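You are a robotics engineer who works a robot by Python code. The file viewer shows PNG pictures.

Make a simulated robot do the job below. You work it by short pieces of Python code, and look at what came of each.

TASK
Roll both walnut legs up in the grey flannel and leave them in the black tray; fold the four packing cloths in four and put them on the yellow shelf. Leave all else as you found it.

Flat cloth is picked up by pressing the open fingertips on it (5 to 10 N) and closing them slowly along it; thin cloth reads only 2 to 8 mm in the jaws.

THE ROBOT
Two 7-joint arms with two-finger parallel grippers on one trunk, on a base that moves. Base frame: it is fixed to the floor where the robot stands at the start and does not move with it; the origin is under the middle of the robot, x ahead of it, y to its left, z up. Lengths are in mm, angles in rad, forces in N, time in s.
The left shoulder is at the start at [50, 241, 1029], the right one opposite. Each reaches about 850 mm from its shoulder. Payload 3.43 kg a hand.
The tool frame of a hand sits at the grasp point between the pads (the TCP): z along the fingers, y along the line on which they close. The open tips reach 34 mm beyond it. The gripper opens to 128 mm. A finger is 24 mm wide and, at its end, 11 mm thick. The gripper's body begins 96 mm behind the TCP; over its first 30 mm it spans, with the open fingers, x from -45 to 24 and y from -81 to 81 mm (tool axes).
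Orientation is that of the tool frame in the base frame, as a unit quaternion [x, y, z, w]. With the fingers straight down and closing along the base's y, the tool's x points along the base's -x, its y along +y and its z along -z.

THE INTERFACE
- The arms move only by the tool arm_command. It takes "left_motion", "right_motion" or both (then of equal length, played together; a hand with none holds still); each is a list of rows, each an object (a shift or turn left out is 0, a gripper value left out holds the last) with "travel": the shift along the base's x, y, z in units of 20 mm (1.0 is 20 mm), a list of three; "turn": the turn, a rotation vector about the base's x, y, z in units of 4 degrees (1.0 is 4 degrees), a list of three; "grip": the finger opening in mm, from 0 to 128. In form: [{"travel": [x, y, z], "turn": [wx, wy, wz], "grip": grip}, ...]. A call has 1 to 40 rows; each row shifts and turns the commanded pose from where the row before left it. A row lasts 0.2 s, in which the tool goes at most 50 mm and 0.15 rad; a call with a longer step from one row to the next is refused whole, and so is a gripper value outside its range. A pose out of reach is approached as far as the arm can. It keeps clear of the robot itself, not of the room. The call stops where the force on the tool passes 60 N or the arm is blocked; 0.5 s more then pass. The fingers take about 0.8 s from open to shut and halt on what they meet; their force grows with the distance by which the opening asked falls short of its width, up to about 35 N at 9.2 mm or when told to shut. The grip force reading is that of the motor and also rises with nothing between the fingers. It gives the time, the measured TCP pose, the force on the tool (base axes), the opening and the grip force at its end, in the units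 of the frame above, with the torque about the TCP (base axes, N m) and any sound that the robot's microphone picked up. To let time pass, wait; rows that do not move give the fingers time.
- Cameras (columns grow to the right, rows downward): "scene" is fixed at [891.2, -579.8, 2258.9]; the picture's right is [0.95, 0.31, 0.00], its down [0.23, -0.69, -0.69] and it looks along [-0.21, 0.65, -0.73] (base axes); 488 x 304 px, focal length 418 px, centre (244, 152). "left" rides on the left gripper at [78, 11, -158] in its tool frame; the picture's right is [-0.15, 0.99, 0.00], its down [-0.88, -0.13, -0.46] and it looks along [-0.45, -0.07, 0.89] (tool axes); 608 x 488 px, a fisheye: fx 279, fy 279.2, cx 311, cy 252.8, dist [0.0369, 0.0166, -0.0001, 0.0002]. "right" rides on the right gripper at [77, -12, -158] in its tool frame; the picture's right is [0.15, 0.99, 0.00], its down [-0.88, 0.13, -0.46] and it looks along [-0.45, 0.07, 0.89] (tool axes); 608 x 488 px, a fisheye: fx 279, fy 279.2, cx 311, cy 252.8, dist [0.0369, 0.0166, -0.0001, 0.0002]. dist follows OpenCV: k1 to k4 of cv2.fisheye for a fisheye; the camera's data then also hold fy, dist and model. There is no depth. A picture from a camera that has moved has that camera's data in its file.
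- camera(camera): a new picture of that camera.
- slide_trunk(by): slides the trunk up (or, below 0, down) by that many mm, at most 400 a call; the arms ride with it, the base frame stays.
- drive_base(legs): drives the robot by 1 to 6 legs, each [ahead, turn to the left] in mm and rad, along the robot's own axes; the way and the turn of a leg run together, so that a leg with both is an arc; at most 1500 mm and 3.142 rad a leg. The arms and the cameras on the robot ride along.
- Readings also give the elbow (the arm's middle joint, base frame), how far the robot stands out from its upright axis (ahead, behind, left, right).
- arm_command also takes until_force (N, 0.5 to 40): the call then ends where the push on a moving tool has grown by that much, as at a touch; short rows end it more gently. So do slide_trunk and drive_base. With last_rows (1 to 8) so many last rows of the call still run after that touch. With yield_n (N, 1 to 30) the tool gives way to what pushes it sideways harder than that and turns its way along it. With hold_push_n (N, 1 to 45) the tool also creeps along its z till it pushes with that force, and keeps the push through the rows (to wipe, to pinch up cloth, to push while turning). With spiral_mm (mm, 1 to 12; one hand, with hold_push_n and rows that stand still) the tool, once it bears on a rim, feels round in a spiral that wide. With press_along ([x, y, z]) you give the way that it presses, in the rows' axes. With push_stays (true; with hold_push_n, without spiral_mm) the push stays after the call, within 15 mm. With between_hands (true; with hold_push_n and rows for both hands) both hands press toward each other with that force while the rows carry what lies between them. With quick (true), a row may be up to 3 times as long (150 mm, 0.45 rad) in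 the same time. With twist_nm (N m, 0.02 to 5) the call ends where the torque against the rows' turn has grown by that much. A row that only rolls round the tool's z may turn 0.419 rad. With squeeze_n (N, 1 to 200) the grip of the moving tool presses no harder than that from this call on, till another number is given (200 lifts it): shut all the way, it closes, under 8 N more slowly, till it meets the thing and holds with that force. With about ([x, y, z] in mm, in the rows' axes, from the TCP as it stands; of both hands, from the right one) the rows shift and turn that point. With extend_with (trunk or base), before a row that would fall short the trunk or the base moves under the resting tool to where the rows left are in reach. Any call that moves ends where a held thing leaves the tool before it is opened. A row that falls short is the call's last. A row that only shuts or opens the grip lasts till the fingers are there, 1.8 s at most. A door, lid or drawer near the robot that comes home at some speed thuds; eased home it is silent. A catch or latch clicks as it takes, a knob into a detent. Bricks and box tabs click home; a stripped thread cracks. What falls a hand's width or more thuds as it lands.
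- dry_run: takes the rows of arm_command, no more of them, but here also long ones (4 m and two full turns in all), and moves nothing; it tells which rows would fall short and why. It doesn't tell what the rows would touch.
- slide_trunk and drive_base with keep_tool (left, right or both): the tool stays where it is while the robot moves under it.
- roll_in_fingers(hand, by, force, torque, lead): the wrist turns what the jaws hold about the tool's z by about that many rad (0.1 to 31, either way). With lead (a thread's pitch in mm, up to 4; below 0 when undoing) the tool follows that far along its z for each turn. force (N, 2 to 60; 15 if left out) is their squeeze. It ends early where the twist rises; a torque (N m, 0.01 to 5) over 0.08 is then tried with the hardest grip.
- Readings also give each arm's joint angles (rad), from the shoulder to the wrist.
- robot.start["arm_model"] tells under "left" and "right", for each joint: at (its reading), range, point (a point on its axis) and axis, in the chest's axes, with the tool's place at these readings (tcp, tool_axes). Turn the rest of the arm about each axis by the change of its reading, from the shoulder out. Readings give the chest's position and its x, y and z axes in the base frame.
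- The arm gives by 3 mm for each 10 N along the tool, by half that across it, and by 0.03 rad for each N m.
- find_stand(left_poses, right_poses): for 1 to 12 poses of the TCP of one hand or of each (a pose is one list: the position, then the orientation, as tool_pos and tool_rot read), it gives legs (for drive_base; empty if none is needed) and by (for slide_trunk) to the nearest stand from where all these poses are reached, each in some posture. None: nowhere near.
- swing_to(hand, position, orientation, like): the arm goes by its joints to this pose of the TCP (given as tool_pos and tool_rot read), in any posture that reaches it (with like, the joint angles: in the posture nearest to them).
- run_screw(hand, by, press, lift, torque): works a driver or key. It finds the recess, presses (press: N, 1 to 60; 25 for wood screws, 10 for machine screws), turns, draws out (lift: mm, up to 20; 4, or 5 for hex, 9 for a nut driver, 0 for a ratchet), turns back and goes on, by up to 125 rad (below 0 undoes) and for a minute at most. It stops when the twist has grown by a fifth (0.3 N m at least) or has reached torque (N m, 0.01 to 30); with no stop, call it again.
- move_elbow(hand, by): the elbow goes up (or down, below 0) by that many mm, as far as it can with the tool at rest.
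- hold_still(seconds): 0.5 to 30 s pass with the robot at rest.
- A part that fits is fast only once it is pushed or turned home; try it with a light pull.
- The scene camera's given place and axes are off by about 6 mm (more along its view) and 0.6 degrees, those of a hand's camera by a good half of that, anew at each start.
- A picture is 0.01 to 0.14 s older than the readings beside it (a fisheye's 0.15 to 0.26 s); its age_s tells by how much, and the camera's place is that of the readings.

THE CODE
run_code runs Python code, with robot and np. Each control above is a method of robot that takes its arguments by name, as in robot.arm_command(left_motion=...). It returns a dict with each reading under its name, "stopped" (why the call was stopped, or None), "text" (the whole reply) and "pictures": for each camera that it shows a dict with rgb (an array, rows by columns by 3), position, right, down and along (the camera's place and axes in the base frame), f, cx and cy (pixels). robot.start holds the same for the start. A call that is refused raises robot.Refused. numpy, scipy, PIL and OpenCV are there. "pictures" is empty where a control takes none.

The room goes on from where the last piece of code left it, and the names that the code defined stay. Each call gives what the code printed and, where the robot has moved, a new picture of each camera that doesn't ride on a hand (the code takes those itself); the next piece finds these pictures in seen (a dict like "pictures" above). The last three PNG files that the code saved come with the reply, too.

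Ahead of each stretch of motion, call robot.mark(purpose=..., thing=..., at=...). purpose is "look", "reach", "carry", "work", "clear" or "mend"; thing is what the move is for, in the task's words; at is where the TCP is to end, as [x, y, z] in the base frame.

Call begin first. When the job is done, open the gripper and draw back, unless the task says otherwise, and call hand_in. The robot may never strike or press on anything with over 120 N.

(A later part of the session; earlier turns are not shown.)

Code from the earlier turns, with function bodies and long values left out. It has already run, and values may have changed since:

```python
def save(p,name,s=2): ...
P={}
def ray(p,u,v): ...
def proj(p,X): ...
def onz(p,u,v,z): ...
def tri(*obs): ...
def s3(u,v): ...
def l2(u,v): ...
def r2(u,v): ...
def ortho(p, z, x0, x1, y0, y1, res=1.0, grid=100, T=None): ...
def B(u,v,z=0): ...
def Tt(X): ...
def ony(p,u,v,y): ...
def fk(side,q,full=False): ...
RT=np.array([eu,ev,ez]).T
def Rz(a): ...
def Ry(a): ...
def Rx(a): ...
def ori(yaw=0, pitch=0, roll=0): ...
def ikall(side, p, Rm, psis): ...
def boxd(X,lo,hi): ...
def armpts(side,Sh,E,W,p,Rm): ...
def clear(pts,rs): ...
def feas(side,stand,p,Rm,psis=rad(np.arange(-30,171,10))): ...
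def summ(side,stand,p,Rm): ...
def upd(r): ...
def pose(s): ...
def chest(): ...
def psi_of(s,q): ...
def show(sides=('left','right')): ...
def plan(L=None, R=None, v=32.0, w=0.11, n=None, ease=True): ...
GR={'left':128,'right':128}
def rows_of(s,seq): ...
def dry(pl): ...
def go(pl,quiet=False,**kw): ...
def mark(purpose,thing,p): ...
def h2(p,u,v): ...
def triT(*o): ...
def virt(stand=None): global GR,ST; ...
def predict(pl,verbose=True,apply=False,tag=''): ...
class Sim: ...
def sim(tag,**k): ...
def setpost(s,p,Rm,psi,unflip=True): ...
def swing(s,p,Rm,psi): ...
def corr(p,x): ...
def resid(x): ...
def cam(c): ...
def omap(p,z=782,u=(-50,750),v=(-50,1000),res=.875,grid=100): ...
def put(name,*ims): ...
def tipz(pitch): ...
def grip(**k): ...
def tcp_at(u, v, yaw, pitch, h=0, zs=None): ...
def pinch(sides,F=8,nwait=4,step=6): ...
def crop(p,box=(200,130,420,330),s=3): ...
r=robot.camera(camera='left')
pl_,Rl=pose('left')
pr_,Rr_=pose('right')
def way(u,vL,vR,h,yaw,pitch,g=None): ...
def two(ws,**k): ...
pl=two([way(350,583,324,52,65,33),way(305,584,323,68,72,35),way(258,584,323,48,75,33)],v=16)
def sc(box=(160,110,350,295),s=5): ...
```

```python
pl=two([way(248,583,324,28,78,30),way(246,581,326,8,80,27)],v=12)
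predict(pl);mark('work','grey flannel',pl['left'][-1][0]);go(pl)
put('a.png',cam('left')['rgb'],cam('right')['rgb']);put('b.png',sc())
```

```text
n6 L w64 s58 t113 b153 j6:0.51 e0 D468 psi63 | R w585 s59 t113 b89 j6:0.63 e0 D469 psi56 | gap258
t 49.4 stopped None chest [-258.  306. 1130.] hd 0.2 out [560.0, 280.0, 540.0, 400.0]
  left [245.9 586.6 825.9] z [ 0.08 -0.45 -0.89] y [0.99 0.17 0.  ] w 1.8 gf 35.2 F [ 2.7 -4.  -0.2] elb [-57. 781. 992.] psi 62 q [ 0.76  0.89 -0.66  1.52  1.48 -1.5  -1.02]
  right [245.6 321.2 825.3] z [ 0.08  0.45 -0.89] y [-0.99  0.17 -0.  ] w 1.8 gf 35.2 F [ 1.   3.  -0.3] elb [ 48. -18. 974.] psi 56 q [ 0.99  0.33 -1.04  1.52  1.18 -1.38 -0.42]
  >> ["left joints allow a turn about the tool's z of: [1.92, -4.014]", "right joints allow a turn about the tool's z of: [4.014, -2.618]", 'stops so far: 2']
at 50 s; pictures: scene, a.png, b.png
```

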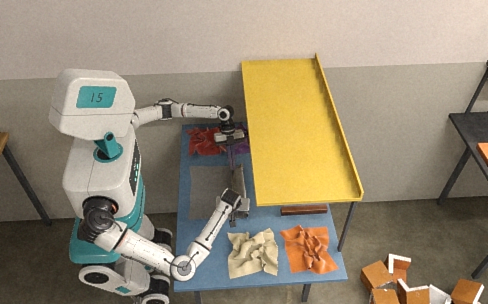

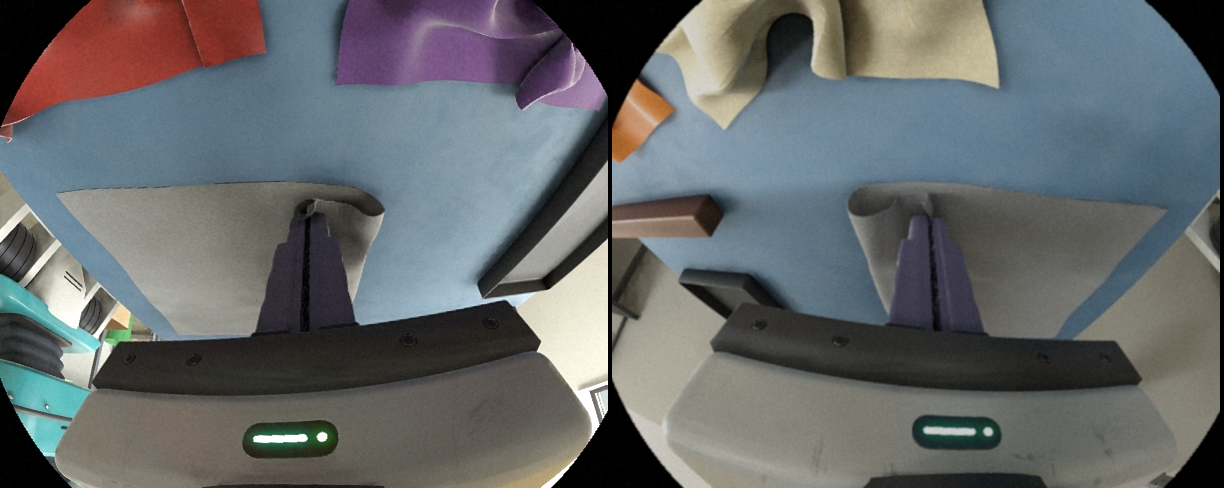

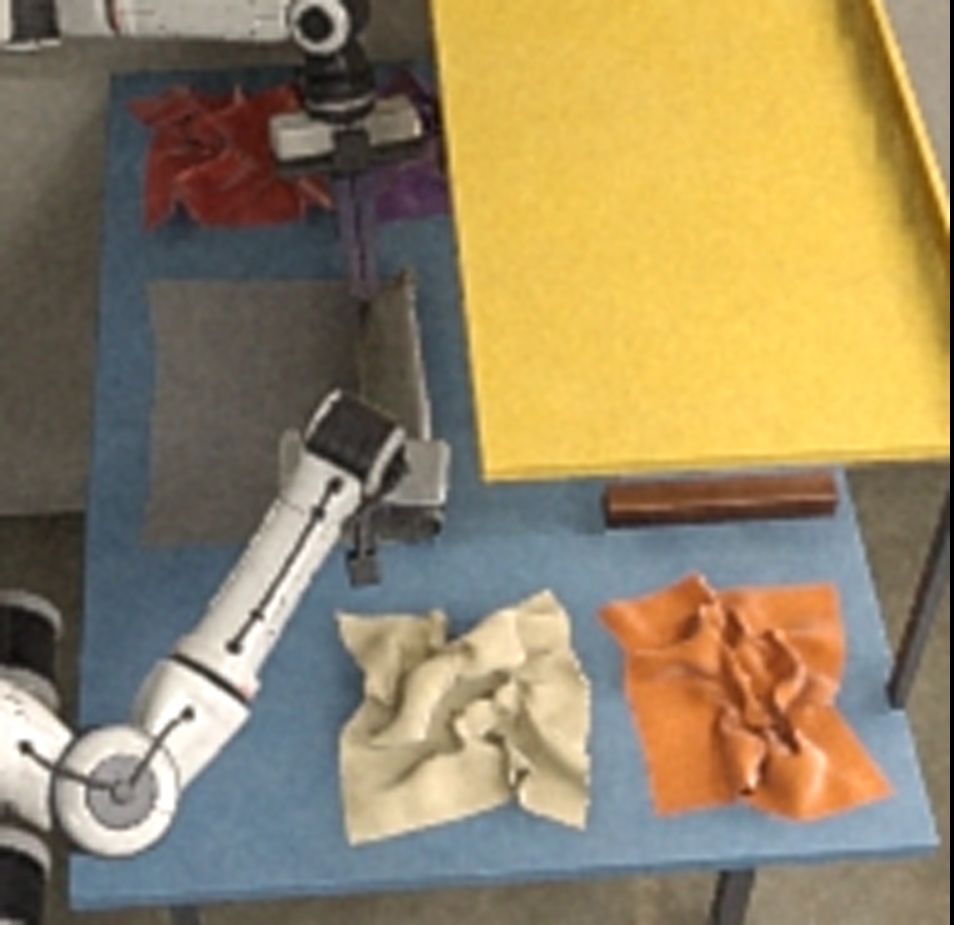

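```python
mark('clear','grey flannel',(240,600,870));grip(left=22,right=22)
pl=plan(L=[((243,594,858),ori(-80,27)),((200,610,880),ori(-78,24)),((160,605,885),ori(-72,20),36)],
        R=[((245,314,860),ori(78,28)),((330,300,872),ori(35,42),56),((440,313,850),ori(0,52),56)],v=[18,30,30],w=.125)
predict(pl)
if dry(pl):
    mark('reach','walnut leg',(440,313,850));go(pl)
    put('a.png',cam('left')['rgb'],cam('right')['rgb']);put('b.png',sc());put('c.png',omap(P['left'],783,(0,450),(250,700),.6,50),omap(P['right'],811,(400,670),(260,380),.4,50))
```

```text
t 50.2 stopped None chest [-258.  306. 1130.] hd 0.2 out [560.0, 280.0, 550.0, 400.0]
  left [245.2 588.  824.5] z [ 0.08 -0.44 -0.89] y [0.99 0.17 0.01] w 22.0 gf 0.1 F [ 2.5 -0.4 -0.7] elb [-58. 781. 993.] psi 63 q [ 0.76  0.89 -0.66  1.53  1.48 -1.5  -1.02]
  right [245.1 320.1 824.7] z [ 0.08  0.44 -0.89] y [-0.99  0.17 -0.  ] w 21.6 gf 0.1 F [ 1.4 -0.1 -1.4] elb [ 49. -19. 975.] psi 56 q [ 0.99  0.33 -1.05  1.52  1.18 -1.39 -0.42]
  >> ["left joints allow a turn about the tool's z of: [1.92, -4.014]", "right joints allow a turn about the tool's z of: [4.014, -2.618]", 'stops so far: 2']
          n15 L w22 s50 t122 b154 j6:0.43 e0 D467 psi71 | R w507 s56 t76 b39 j2:0.37 e0 D541 psi44 | gap250
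 dry: every row is in reach
t 53.7 stopped None chest [-258.  306. 1130.] hd 0.2 out [730.0, 280.0, 600.0, 300.0]
  left [159.9 604.  884.6] z [ 0.1  -0.33 -0.94] y [ 0.95  0.31 -0.01] w 35.6 gf 0.0 F [ 1.1 -0.1  0.2] elb [-117.  831. 1043.] psi 72 q [ 0.68  1.19 -0.59  1.97  1.56 -1.52 -0.64]
  right [440.8 312.7 849.6] z [ 0.79 -0.   -0.61] y [ 0.  1. -0.] w 55.8 gf 0.0 F [-3.2  0.1 -0.4] elb [ 54.  92. 964.] psi 45 q [ 0.97 -0.03 -1.    1.1   0.04 -1.16  0.99]
  >> ["left joints allow a turn about the tool's z of: [2.269, -3.665]", "right joints allow a turn about the tool's z of: [1.745, -4.887]", 'stops so far: 2']
at 54 s; pictures: scene, a.png, b.png, c.png
```

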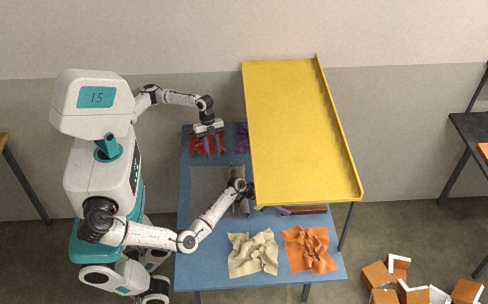

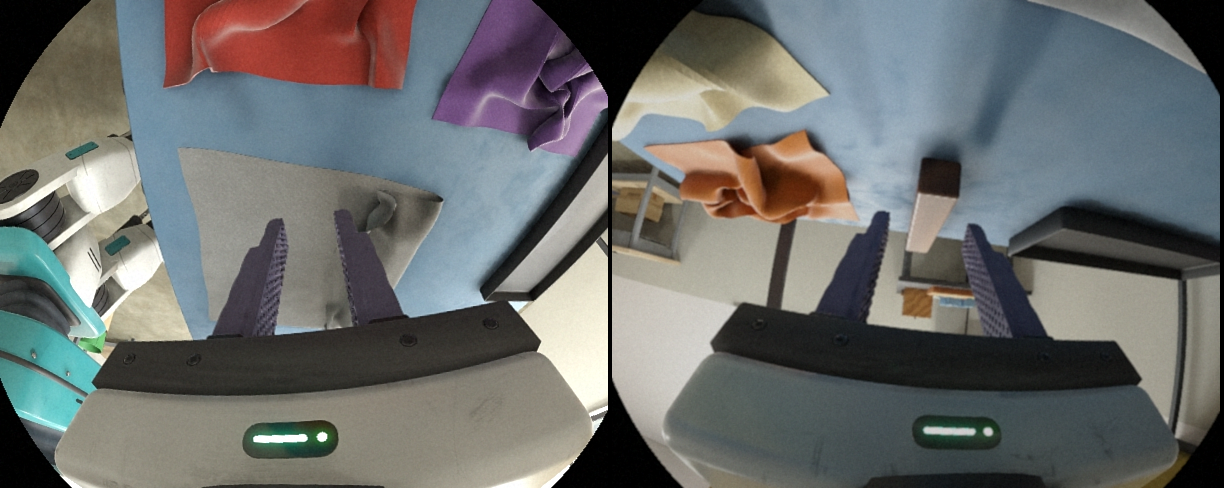

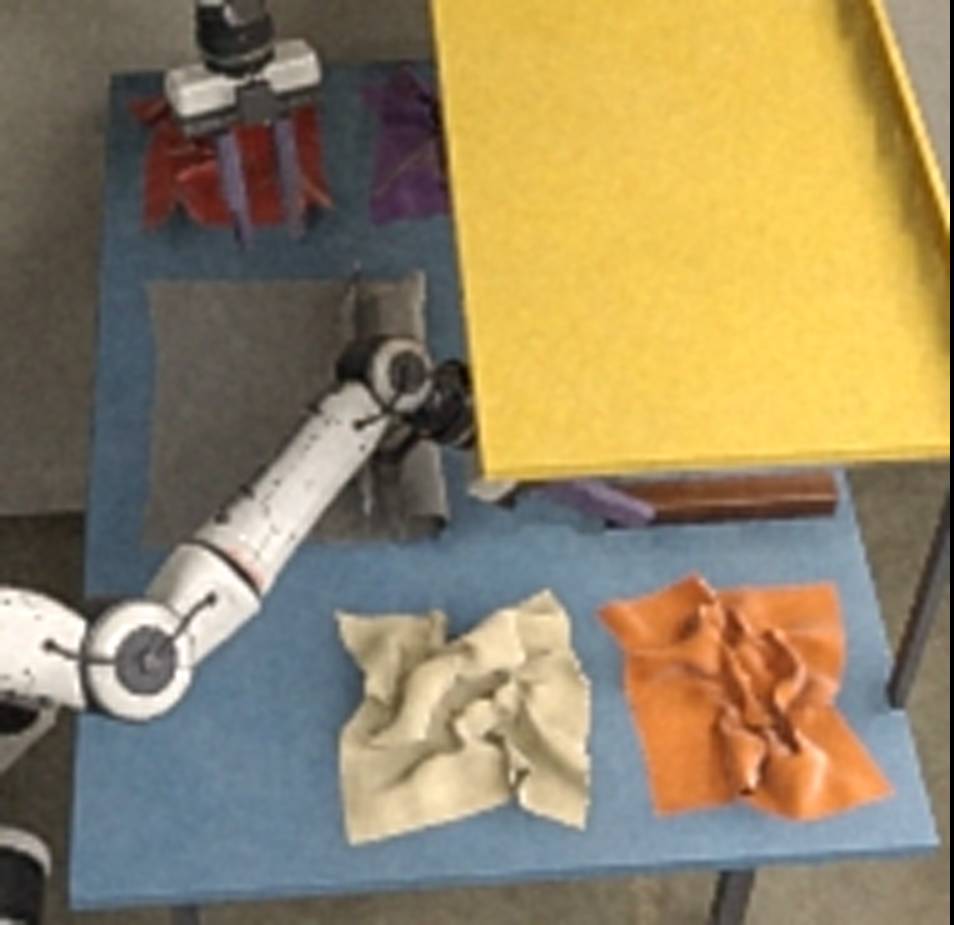

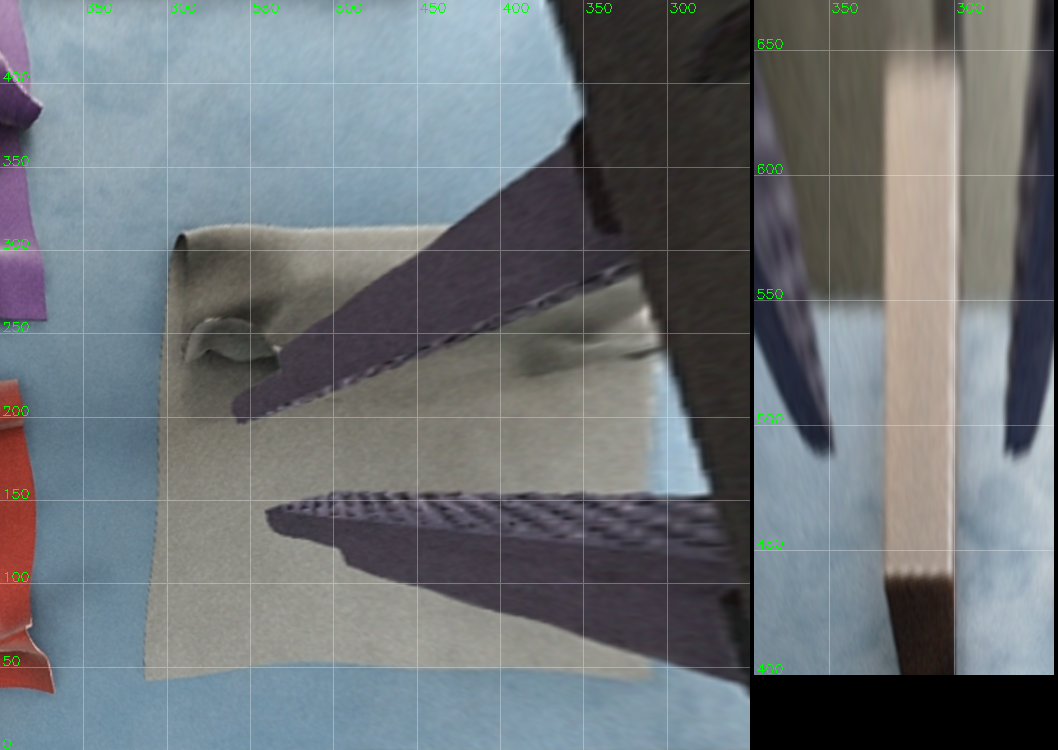

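```python
pl=plan(R=[((476,313.5,814.5),ori(0,52),56)],v=16);predict(pl)
mark('reach','walnut leg',(476,313.5,814.5));go(pl);grip(right=0)
cam('scene');cam('left');cam('right')
put('a.png',omap(P['scene'],812,(150,400),(250,650),.6,50),omap(P['left'],812,(150,400),(250,650),.6,50))
put('b.png',crop(P['left'],(260,130,480,340),4),P['right']['rgb'])
```

```text
n5 R w506 s98 t40 b28 j2:0.27 e0 D582 psi46 | gap252
t 55.0 stopped None chest [-258.  306. 1130.] hd 0.2 out [770.0, 280.0, 600.0, 300.0]
  right [475.7 313.6 814.3] z [ 0.79  0.   -0.62] y [0. 1. 0.] w 55.8 gf 0.0 F [-1.4  1.  -0.2] elb [ 58. 123. 979.] psi 45 q [ 1.02 -0.13 -1.    0.76  0.03 -0.93  0.99]
  >> ["right joints allow a turn about the tool's z of: [1.571, -4.538]", 'stops so far: 2']
t 56.3 stopped None chest [-258.  306. 1130.] hd 0.2 out [770.0, 280.0, 600.0, 300.0]
  right [475.6 314.  814.7] z [ 0.79 -0.   -0.62] y [0. 1. 0.] w 29.5 gf 35.0 F [-0.1  1.6  0. ] elb [ 58. 124. 980.] psi 45 q [ 1.02 -0.13 -0.99  0.75  0.04 -0.94  0.98]
  >> ["right joints allow a turn about the tool's z of: [1.571, -4.538]", 'stops so far: 2']
at 56 s; pictures: scene, a.png, b.png
```

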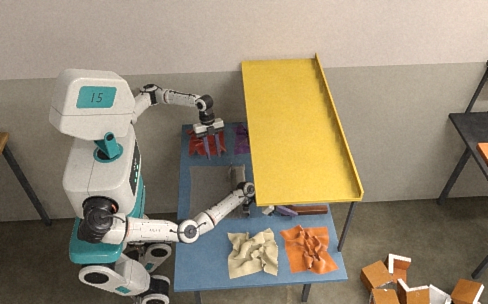

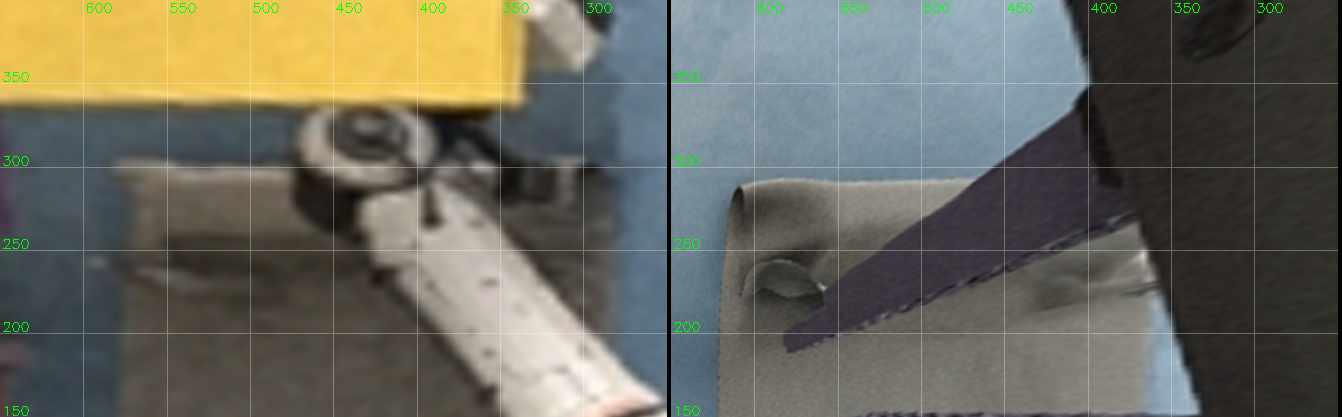

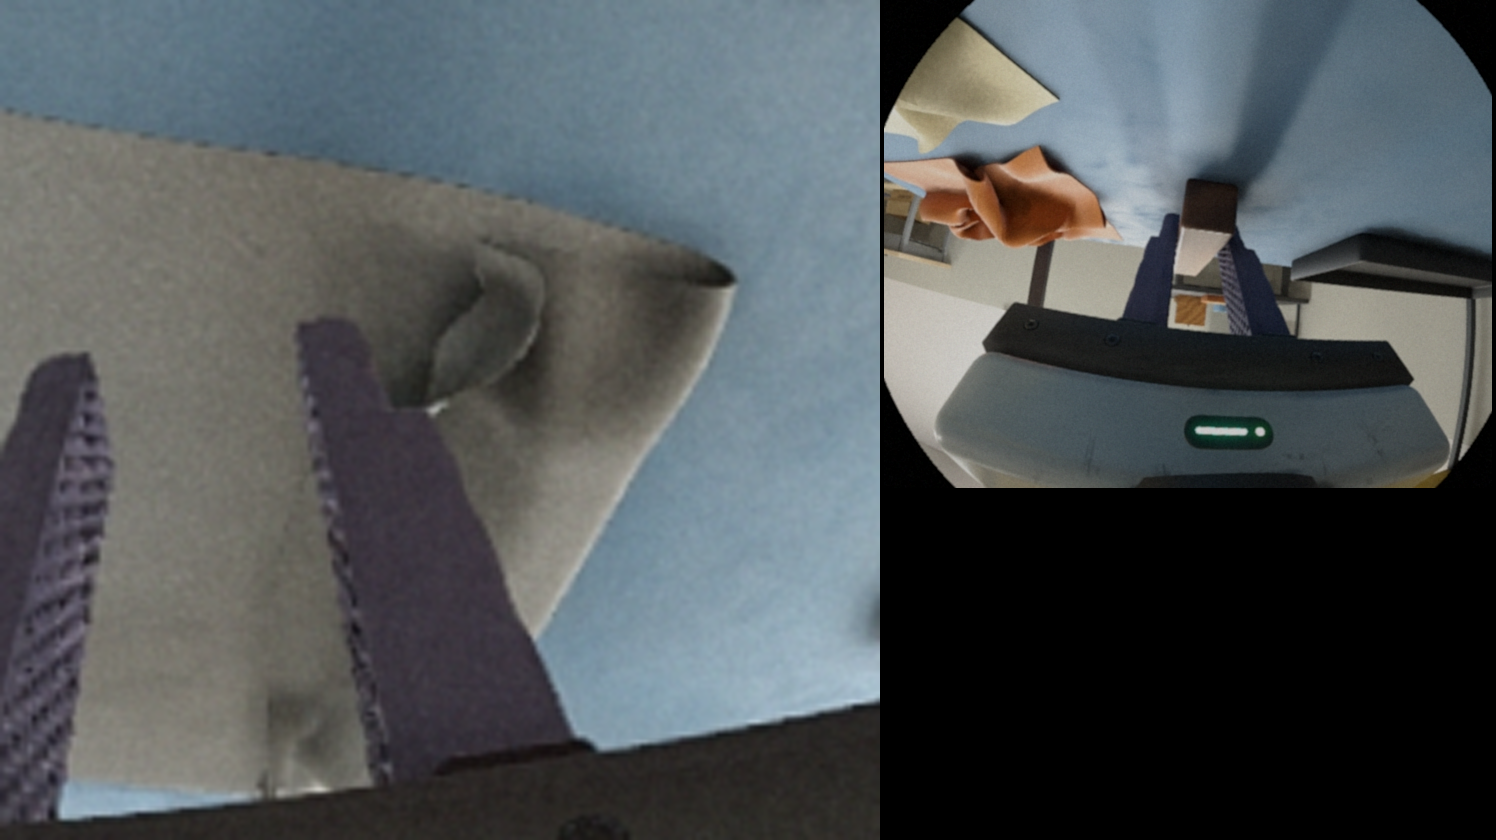

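```python
pl=plan(R=[((470,315,850),ori(2,52)),((370,335,866),ori(35,52)),((232,386,858),ori(88,52)),((226,390,836),ori(90,52)),((226,390,818.5),ori(90,52))],v=[18,30,30,14,8],w=.125)
predict(pl)
if dry(pl):
    mark('carry','walnut leg',(226,390,818.5));go(pl)
    put('a.png',cam('left')['rgb'],cam('right')['rgb']);put('b.png',sc())
```

```text
n20 R w507 s82 t44 b30 j2:0.28 e0 D578 psi59 | gap248
 dry: every row is in reach
t 60.8 stopped None chest [-258.  306. 1130.] hd 0.2 out [550.0, 280.0, 600.0, 400.0]
  right [225.8 389.6 818.7] z [-0.    0.79 -0.62] y [-1.    0.    0.01] w 29.5 gf 35.3 F [ 1.4 -0.3 -2.5] elb [ 31. -25. 953.] psi 58 q [ 0.9   0.35 -1.11  1.44  1.55 -0.96 -0.83]
  >> ["right joints allow a turn about the tool's z of: [3.84, -2.094]", 'stops so far: 2']
at 61 s; pictures: scene, a.png, b.png
```

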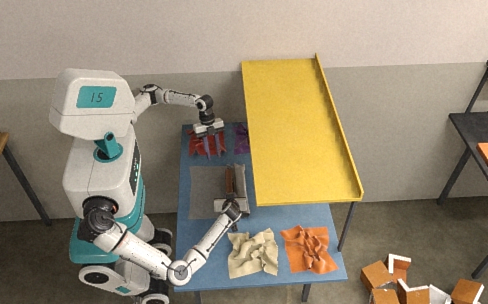

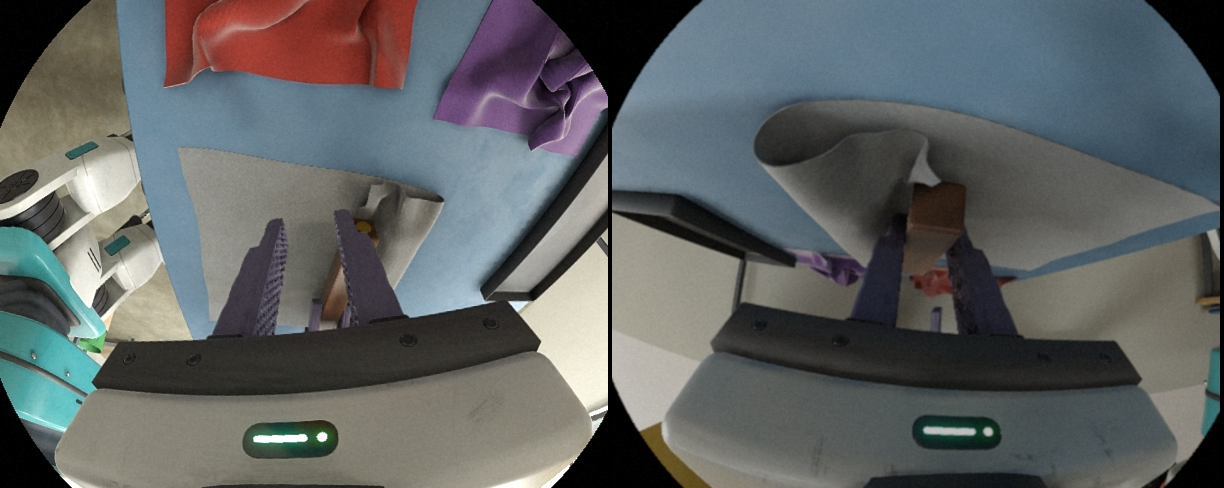

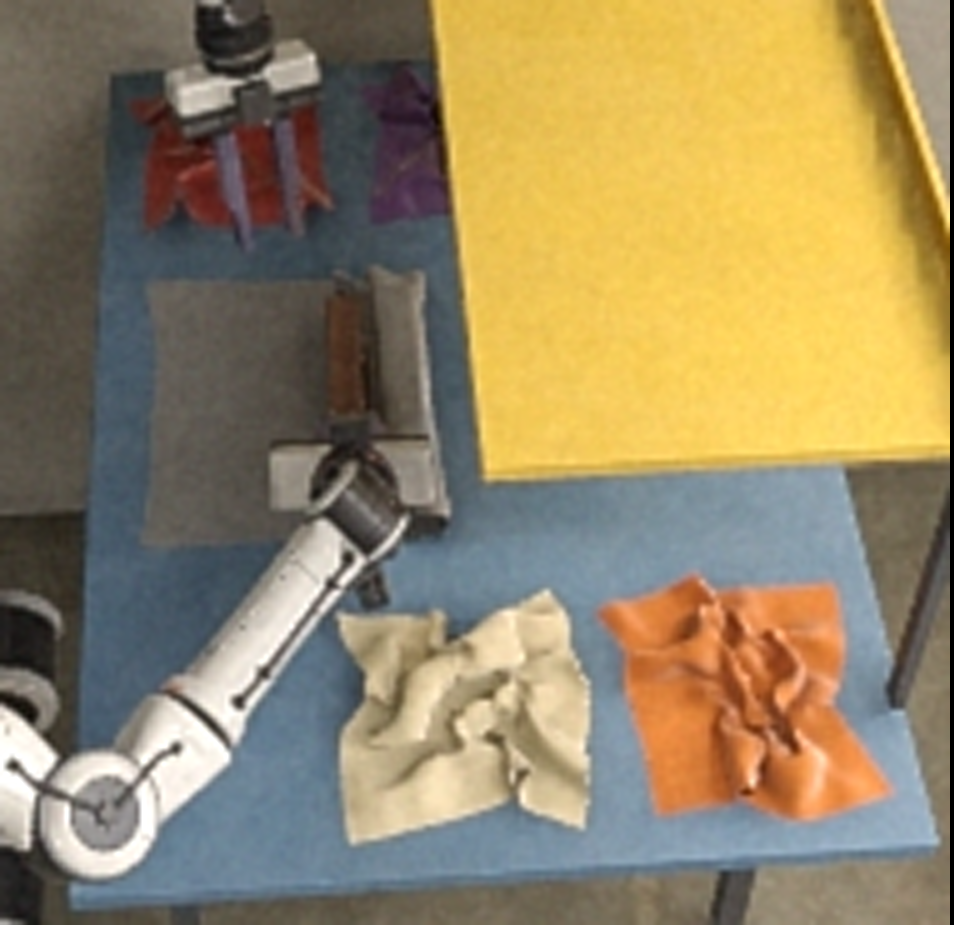

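```python
mark('clear','walnut leg',(226,385,856));grip(right=38)
pl=plan(R=[((226,382,852),ori(90,50),38),((245,410,862),ori(90,42),116),((262,438,858),ori(90,35),116)],v=14)
predict(pl);mark('work','walnut legs',(262,445,822));go(pl)
put('a.png',cam('left')['rgb'],cam('right')['rgb']);put('b.png',omap(P['right'],812,(150,400),(250,650),.6,50),omap(cam('scene'),812,(150,400),(250,650),.6,50))
```

```text
t 61.6 stopped None chest [-258.  306. 1130.] hd 0.2 out [550.0, 280.0, 600.0, 400.0]
  right [226.6 390.  818.7] z [-0.    0.79 -0.62] y [-1.    0.    0.01] w 38.5 gf 0.0 F [ 1.3 -0.8 -1.6] elb [ 31. -25. 953.] psi 58 q [ 0.9   0.35 -1.11  1.44  1.56 -0.96 -0.83]
  >> ["right joints allow a turn about the tool's z of: [3.84, -2.094]", 'stops so far: 2']
          n9 R w493 s39 t53 b61 j2:0.48 e0 D532 psi64 | gap190
t 63.7 stopped None chest [-258.  306. 1130.] hd 0.2 out [600.0, 280.0, 600.0, 320.0]
  right [261.7 438.1 857.9] z [-0.    0.57 -0.82] y [-1.   -0.01 -0.  ] w 115.6 gf 0.0 F [-0.1 -1.3 -1.1] elb [  84.   62. 1022.] psi 63 q [ 1.19  0.07 -1.22  1.16  1.44 -1.19 -0.63]
  >> ["right joints allow a turn about the tool's z of: [3.665, -2.269]", 'stops so far: 2']
at 64 s; pictures: scene, a.png, b.png
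```

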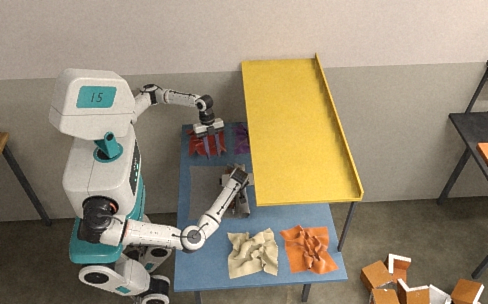

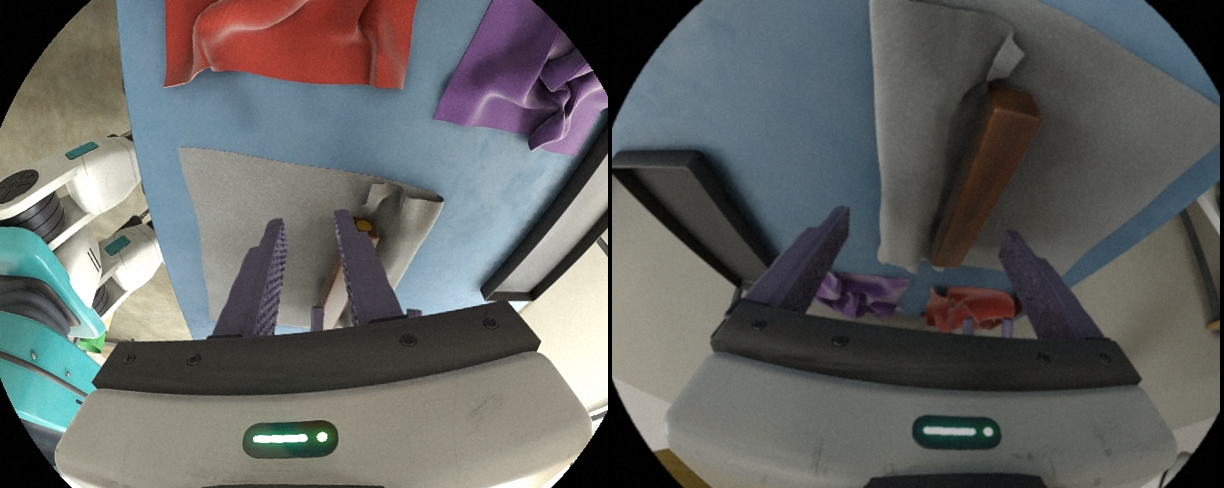

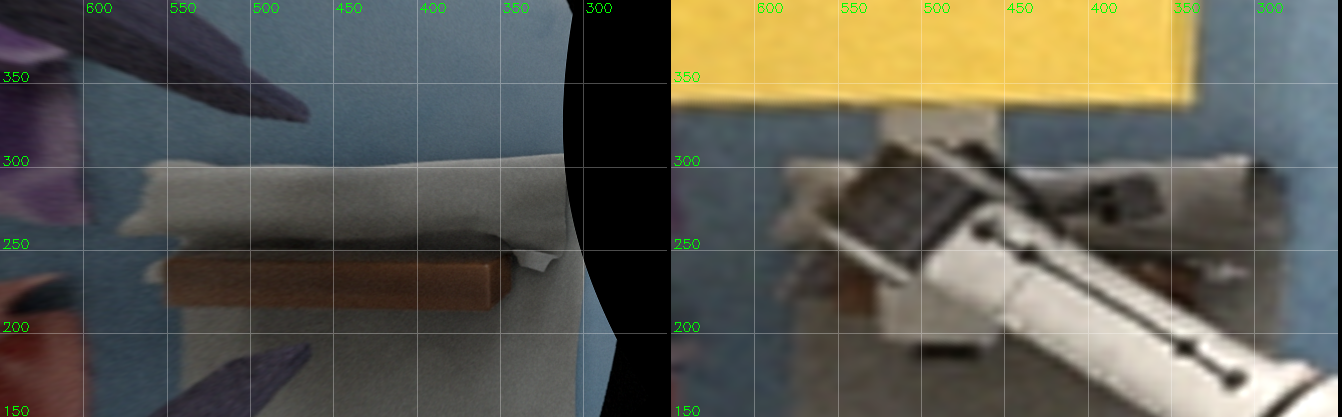

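```python
pl=plan(R=[((263,442,821),ori(90,35),116)],v=16)
p_=pl['right'][-1][0];pl['right']+=[(p_,ori(90,35),g) for g in (100,88,76,65)]
predict(pl);go(pl)
put('a.png',cam('left')['rgb'],cam('right')['rgb']);put('b.png',omap(P['right'],812,(150,400),(250,650),.6,50),omap(P['left'],783,(0,400),(250,650),.6,50))
```

```text
n8 R w489 s45 t98 b55 j2:0.45 e0 D542 psi62 | gap191
t 66.2 stopped None chest [-258.  306. 1130.] hd 0.2 out [590.0, 280.0, 600.0, 310.0]
  right [263.  442.2 821.2] z [-0.    0.57 -0.82] y [-1.  0.  0.] w 65.2 gf 1.7 F [ 1.2  0.3 -1. ] elb [  78.   70. 1009.] psi 63 q [ 1.15  0.05 -1.25  1.09  1.44 -1.13 -0.68]
  >> ["right joints allow a turn about the tool's z of: [3.665, -2.269]", 'stops so far: 2']
at 66 s; pictures: scene, a.png, b.png
```

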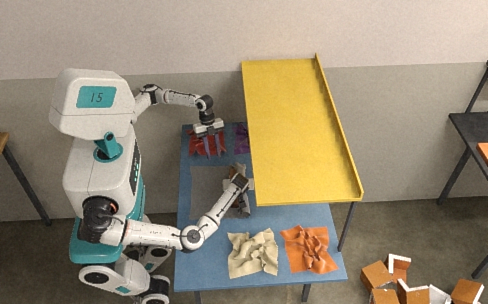

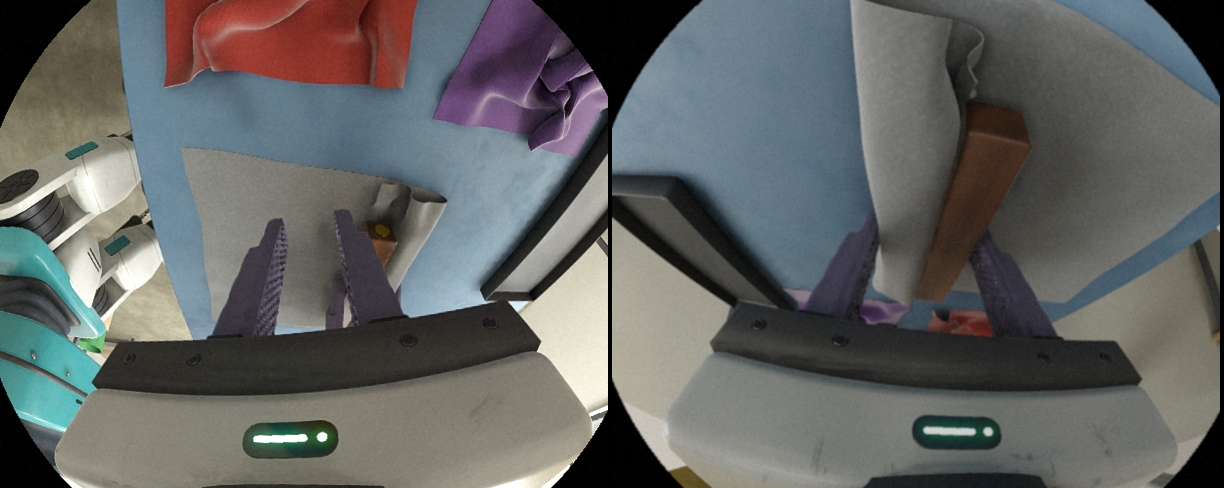

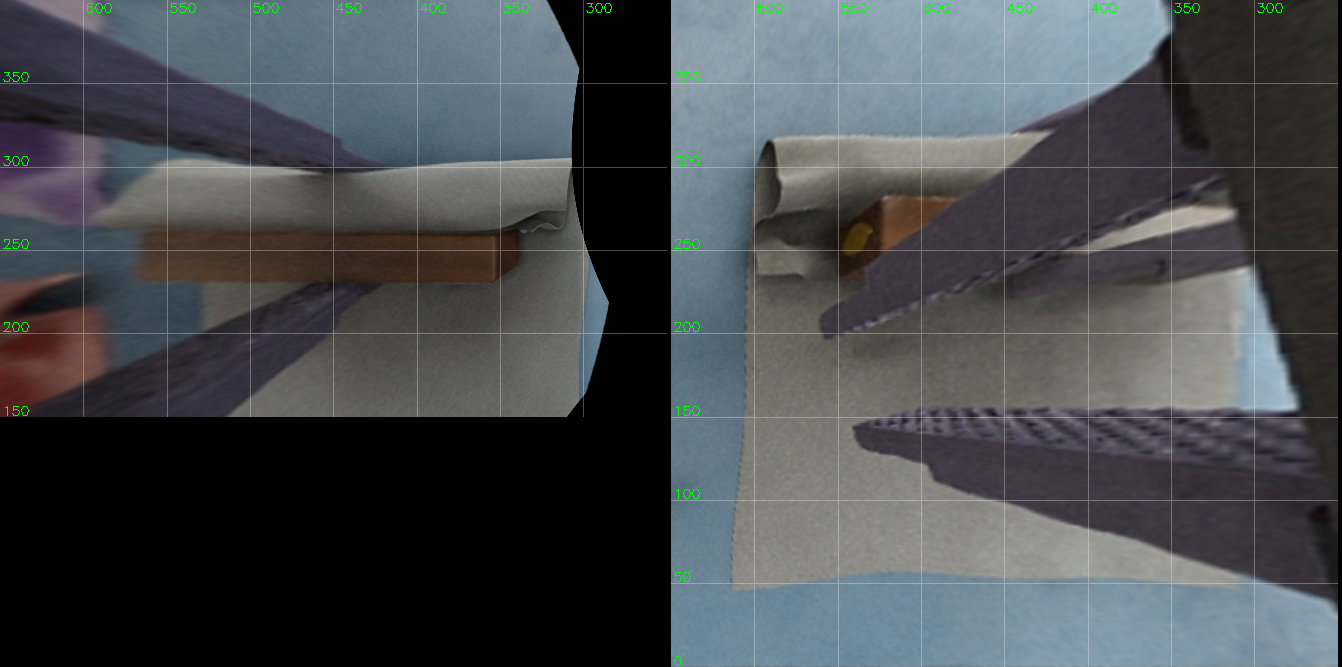

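```python
WALL=915
def armpts(side,Sh,E,W,p,Rm):
    pts=[];rs=[]
    for t in np.linspace(0,1,5):pts.append(Sh+(E-Sh)*t);rs.append(70 if t==1 else 58 if t==0 else 48)
    for t in np.linspace(0.2,1,5):pts.append(E+(W-E)*t);rs.append(52 if t==1 else 42)
    for l,r in [((0,0,-180),45),((-10,55,-112),35),((-10,-55,-112),35),((-10,0,-125),38),((85,0,-165),28)]:pts.append(p+Rm@np.array(l,float));rs.append(r)
    return np.array(pts),np.array(rs)
def wayx(u,vL,vR,h,yaw,pL,pR,g=None):
    return (tcp_at(u,vL,-yaw,pL,h),ori(-yaw,pL),g),(tcp_at(u,vR,yaw,pR,h),ori(yaw,pR),g)
def sim2(tag,ws,**k):predict(two(ws,**k),apply=True,tag=tag)
for ps,pp in [(None,0),(None,-12),(55,0),(50,-10)]:
  with Sim():
    print(ps,pp)
    if ps:setpost('left',*pose('left'),ps)
    sim('near',L=[((140,600,875),ori(-80,10)),((90,596,850),ori(-88,pp)),(tcp_at(66,595,-90,pp,5),ori(-90,pp))],R=[((262,438,858),ori(90,35)),((110,340,860),ori(90,15)),(tcp_at(66,327,90,8,5),ori(90,8))])
    sim2('over',[wayx(100,595,327,35,90,pp,10),wayx(145,595,327,75,90,5,15),wayx(205,595,327,88,90,15,22),wayx(275,595,327,68,90,32,32),wayx(322,595,327,42,90,30,30),wayx(334,595,327,10,90,25,25)])
```

```text
None 0
 near     n12 L w16 s119 t116 b144 j4:0.22 e0 D369 psi77 | R w494 s37 t108 b54 j2:0.45 e0 D540 psi75 | gap166
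 over     n13 L w19 s3 t117 b120 j6:0.16 e0 D571 psi55 | R w552 s3 t117 b65 j6:0.47 e0 D571 psi68 | gap184
None -12
 near     n12 L w16 s119 t113 b131 j6:0.06 e0 D369 psi76 | R w494 s37 t108 b54 j2:0.45 e0 D540 psi75 | gap146
 over     n13 L w38 s3 t117 b123 j6:0.06 e0 D571 psi59 | R w552 s3 t117 b65 j6:0.46 e0 D571 psi68 | gap148
55 0
 near     n12 L w36 s119 t116 b144 j6:0.06 e0 D368 psi66 | R w494 s37 t109 b54 j2:0.45 e0 D540 psi75 | gap166
 over     n13 L w40 s3 t117 b116 j6:0.03 e0 D571 psi46 | R w552 s3 t117 b65 j6:0.47 e0 D571 psi68 | gap184
50 -10
 near     n12 L w35 s119 t114 b134 j6:0.02 e0 D368 psi72 | R w494 s37 t109 b54 j2:0.45 e0 D540 psi75 | gap155
 over     n13 L w39 s3 t117 b119 j6:0.03 e0 D571 psi52 | R w552 s3 t117 b65 j6:0.46 e0 D571 psi68 | gap158
at 66 s; pictures: none, as the robot has not moved
```

```python
mark('clear','walnut legs',(262,438,858));grip(right=80)
pl=plan(L=[((150,602,880),ori(-76,14),28),((100,597,862),ori(-86,3),28),((66,595,838),ori(-90,0),28),((64,595,821),ori(-90,0),28)],
        R=[((262,436,858),ori(90,35),80),((150,360,866),ori(90,14),28),((68,328,838),ori(90,0),28),((65,327,821),ori(90,0),28)],v=[18,32,30,10])
predict(pl)
if dry(pl):
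    mark('reach','grey flannel',(64,595,821));go(pl)
    put('a.png',cam('left')['rgb'],cam('right')['rgb']);put('b.png',omap(P['left'],784,(0,130),(520,650),.25,10),omap(P['right'],784,(0,130),(270,400),.25,10))
```

```text
t 67.0 stopped None chest [-258.  306. 1130.] hd 0.2 out [590.0, 280.0, 600.0, 310.0]
  right [263.1 442.  821.1] z [-0.    0.57 -0.82] y [-1.  0.  0.] w 79.9 gf 0.0 F [ 1.3  0.2 -0.8] elb [  78.   70. 1009.] psi 63 q [ 1.15  0.05 -1.25  1.09  1.44 -1.13 -0.68]
  >> ["right joints allow a turn about the tool's z of: [3.665, -2.269]", 'stops so far: 2']
          n13 L w15 s117 t117 b143 j4:0.21 e0 D371 psi77 | R w494 s34 t109 b54 j6:0.35 e0 D540 psi77 | gap164
 dry: every row is in reach
t 69.9 stopped None chest [-258.  306. 1129.] hd 0.2 out [400.0, 280.0, 590.0, 330.0]
  left [ 63.3 595.1 821. ] z [ 0.  0. -1.] y [1. 0. 0.] w 27.7 gf 0.1 F [ 0.1 -0.2 -0.7] elb [-123.  829. 1033.] psi 77 q [ 0.63  1.19 -0.8   2.3   1.25 -1.67 -0.6 ]
  right [ 64.7 326.7 820.8] z [ 0.  0. -1.] y [-1.  0. -0.] w 27.7 gf 0.1 F [-0.2 -0.7 -0.1] elb [  88.   27. 1040.] psi 77 q [ 1.27  0.19 -1.54  1.92  1.28 -1.64  0.15]
  >> ["left joints allow a turn about the tool's z of: [2.443, -3.665]", "right joints allow a turn about the tool's z of: [2.967, -3.142]", 'stops so far: 2']
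at 70 s; pictures: scene, a.png, b.png
```

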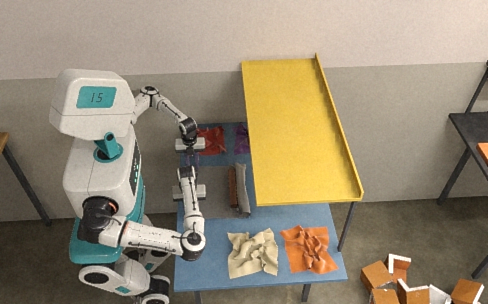

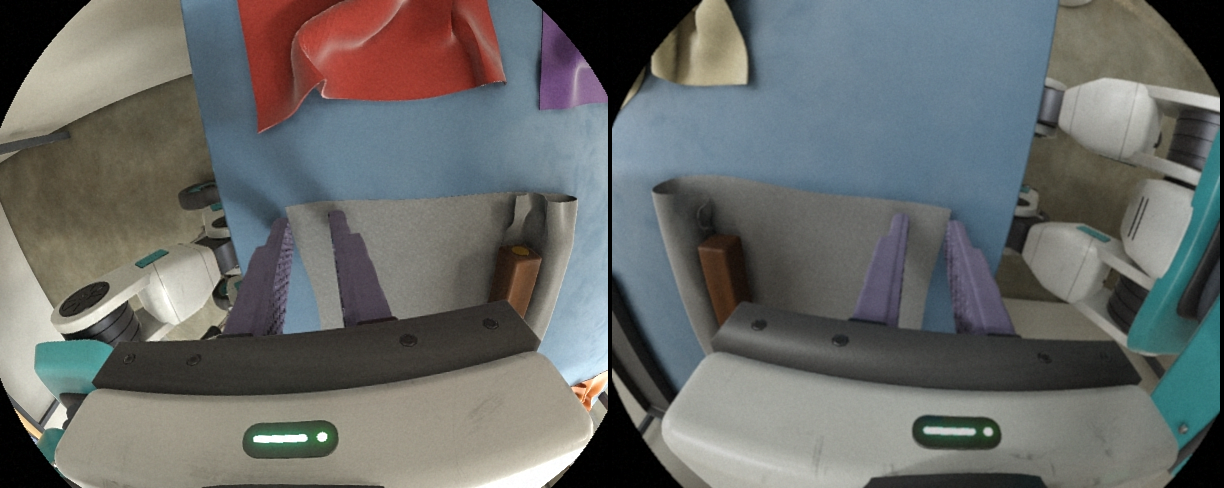

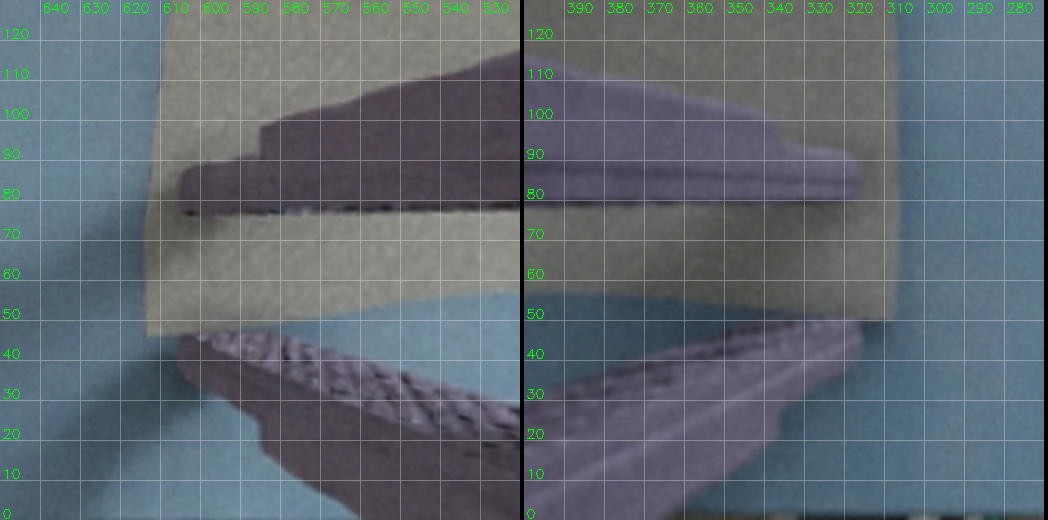

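```python
def pinch(dirs,F=7,down=4,pre=None,follow=1.0,nwait=2,step=6):
    # dirs: side -> unit vector (table frame) from the hem into the cloth
    out={}
    n=int(np.ceil((max(GR[s] for s in dirs)-10)/step))
    for s,d in dirs.items():
        d=np.array([d[0],d[1],0.]);g=GR[s];p0=np.array([0,0,-down],float)+(0 if pre is None else np.array([*pre[s],0.]))
        rows=[{'travel':(RT@p0/20).tolist()}]+[{} for _ in range(nwait)]
        for x in list(np.linspace(g,10,n+1)[1:])+[0]:
            rows.append({'travel':(RT@(d*follow*(g-max(x,2))/2)/20).tolist(),'grip':float(x)});g=x
        out[s+'_motion']=rows+[{},{}]
    upd(robot.arm_command(**out,hold_push_n=F,press_along=[0,0,-1]))
    for s in dirs:GR[s]=0
    show(tuple(dirs))
mark('work','grey flannel',(80,595,815))
pinch({'left':(1,0),'right':(1,0)},pre={'left':(4,0),'right':(4,0)})
put('a.png',crop(cam('left')),crop(cam('right')))
```

```text
t 72.3 stopped None chest [-259.  305. 1130.] hd 0.2 out [410.0, 280.0, 590.0, 330.0]
  left [ 80.5 594.2 815.3] z [ 0. -0. -1.] y [1. 0. 0.] w 0.0 gf 1.6 F [-1.  -0.9  7.1] elb [-114.  823. 1024.] psi 76 q [ 0.64  1.14 -0.82  2.23  1.23 -1.68 -0.64]
  right [ 81.2 328.  815.3] z [-0.  0. -1.] y [-1. -0.  0.] w 1.4 gf 35.6 F [-2.2  0.8  6.1] elb [  88.   27. 1040.] psi 77 q [ 1.27  0.19 -1.54  1.85  1.28 -1.62  0.08]
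  >> ["left joints allow a turn about the tool's z of: [2.269, -3.665]", "right joints allow a turn about the tool's z of: [3.142, -3.142]", 'stops so far: 2']
at 72 s; pictures: scene, a.png
```

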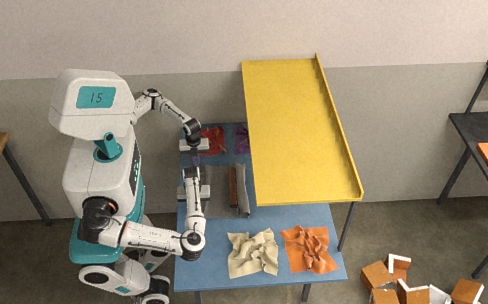

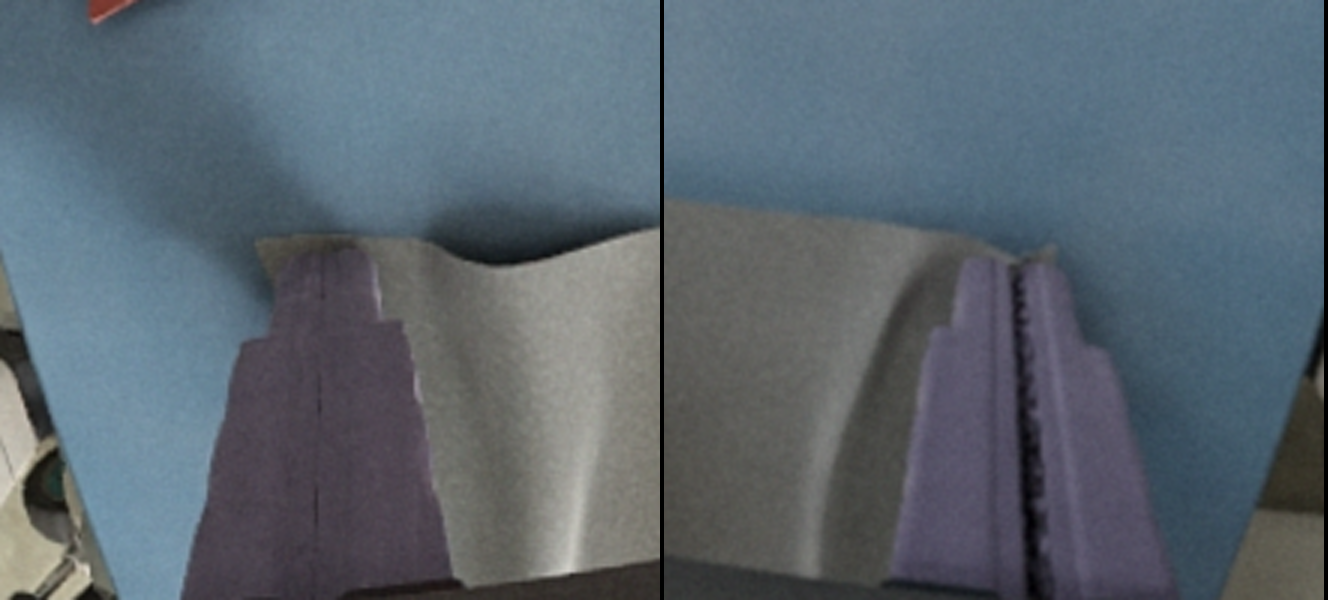

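```python
mark('mend','grey flannel',(86,595,815))
p_,R_=pose('left')
go({'left':[(p_+[0,0,12],R_,0),(p_+[2,0,20],R_,32),(p_+[5,1,20],R_,32)]})
put('a.png',crop(cam('left')),omap(P['left'],784,(20,170),(520,650),.25,10))
```

```text
t 73.3 stopped None chest [-259.  306. 1129.] hd 0.2 out [410.0, 280.0, 590.0, 330.0]
  left [ 85.4 596.3 833.1] z [ 0.01 -0.   -1.  ] y [1.   0.   0.01] w 32.0 gf 0.2 F [1.2 0.  0.2] elb [-109.  823. 1028.] psi 75 q [ 0.69  1.14 -0.79  2.23  1.27 -1.72 -0.64]
  >> ["left joints allow a turn about the tool's z of: [2.269, -3.665]", 'stops so far: 2']
at 73 s; pictures: scene, a.png
```

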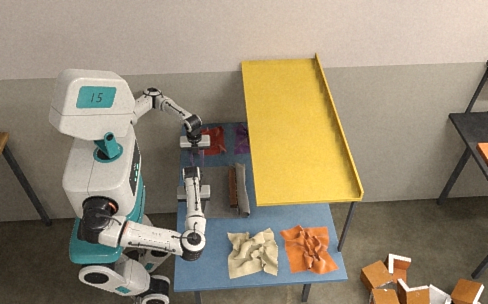

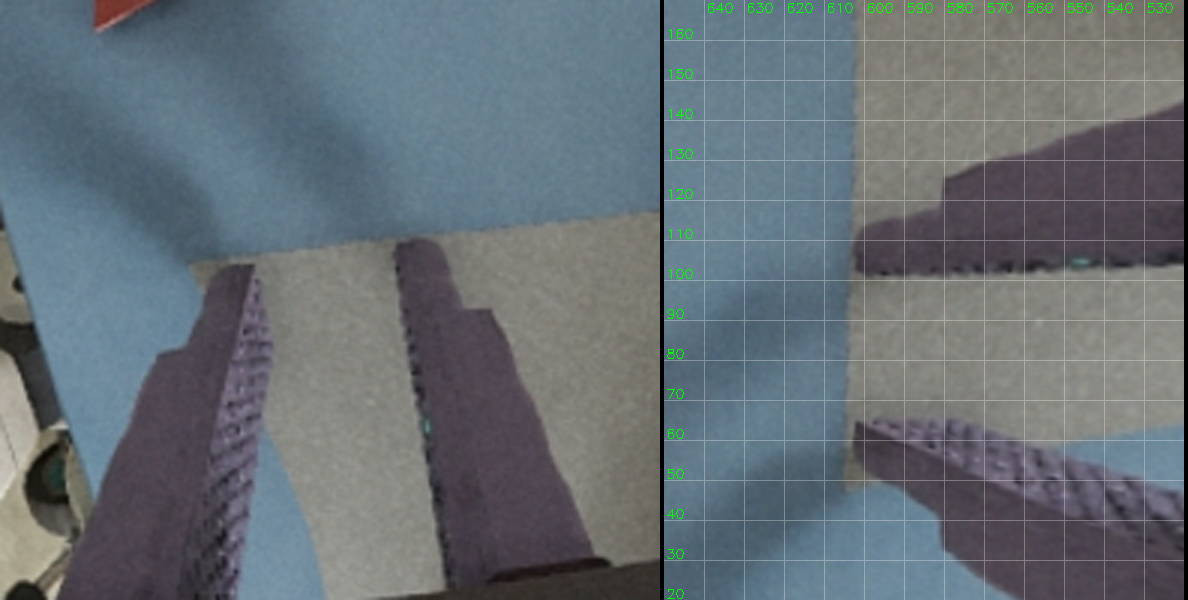

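```python
def pinch(tg,F=8,nwait=3,step=7):
    # tg: side -> TCP at touch
    out={};n=int(np.ceil((max(GR[s] for s in tg)-12)/step))
    for s,p in tg.items():
        d=np.array(p,float)-pose(s)[0];g=GR[s]
        rows=[{'travel':(RT@(d*[1,1,.6])/20).tolist()},{'travel':(RT@(d*[0,0,.4])/20).tolist()}]+[{} for _ in range(nwait)]
        rows+=[{'grip':float(x)} for x in list(np.linspace(g,12,n+1)[1:])+[0]]
        out[s+'_motion']=rows
    upd(robot.arm_command(**out,hold_push_n=F,press_along=[0,0,-1]))
    for s in tg:GR[s]=0
    show(tuple(tg))
go(plan(L=[((78,589,821),ori(-90,0),32)],v=10),quiet=True)
pinch({'left':(78,589,816)})
put('a.png',crop(cam('left')),crop(cam('right')))
```

```text
t 77.0 stopped None chest [-259.  305. 1130.] hd 0.2 out [410.0, 280.0, 580.0, 330.0]
  left [ 79.1 589.4 815.4] z [ 0.01  0.   -1.  ] y [ 1.   -0.    0.01] w 1.1 gf 35.0 F [2.4 0.9 7.9] elb [-111.  821. 1021.] psi 75 q [ 0.65  1.13 -0.82  2.24  1.22 -1.69 -0.63]
  >> ["left joints allow a turn about the tool's z of: [2.443, -3.665]", 'stops so far: 2']
at 77 s; pictures: scene, a.png
```

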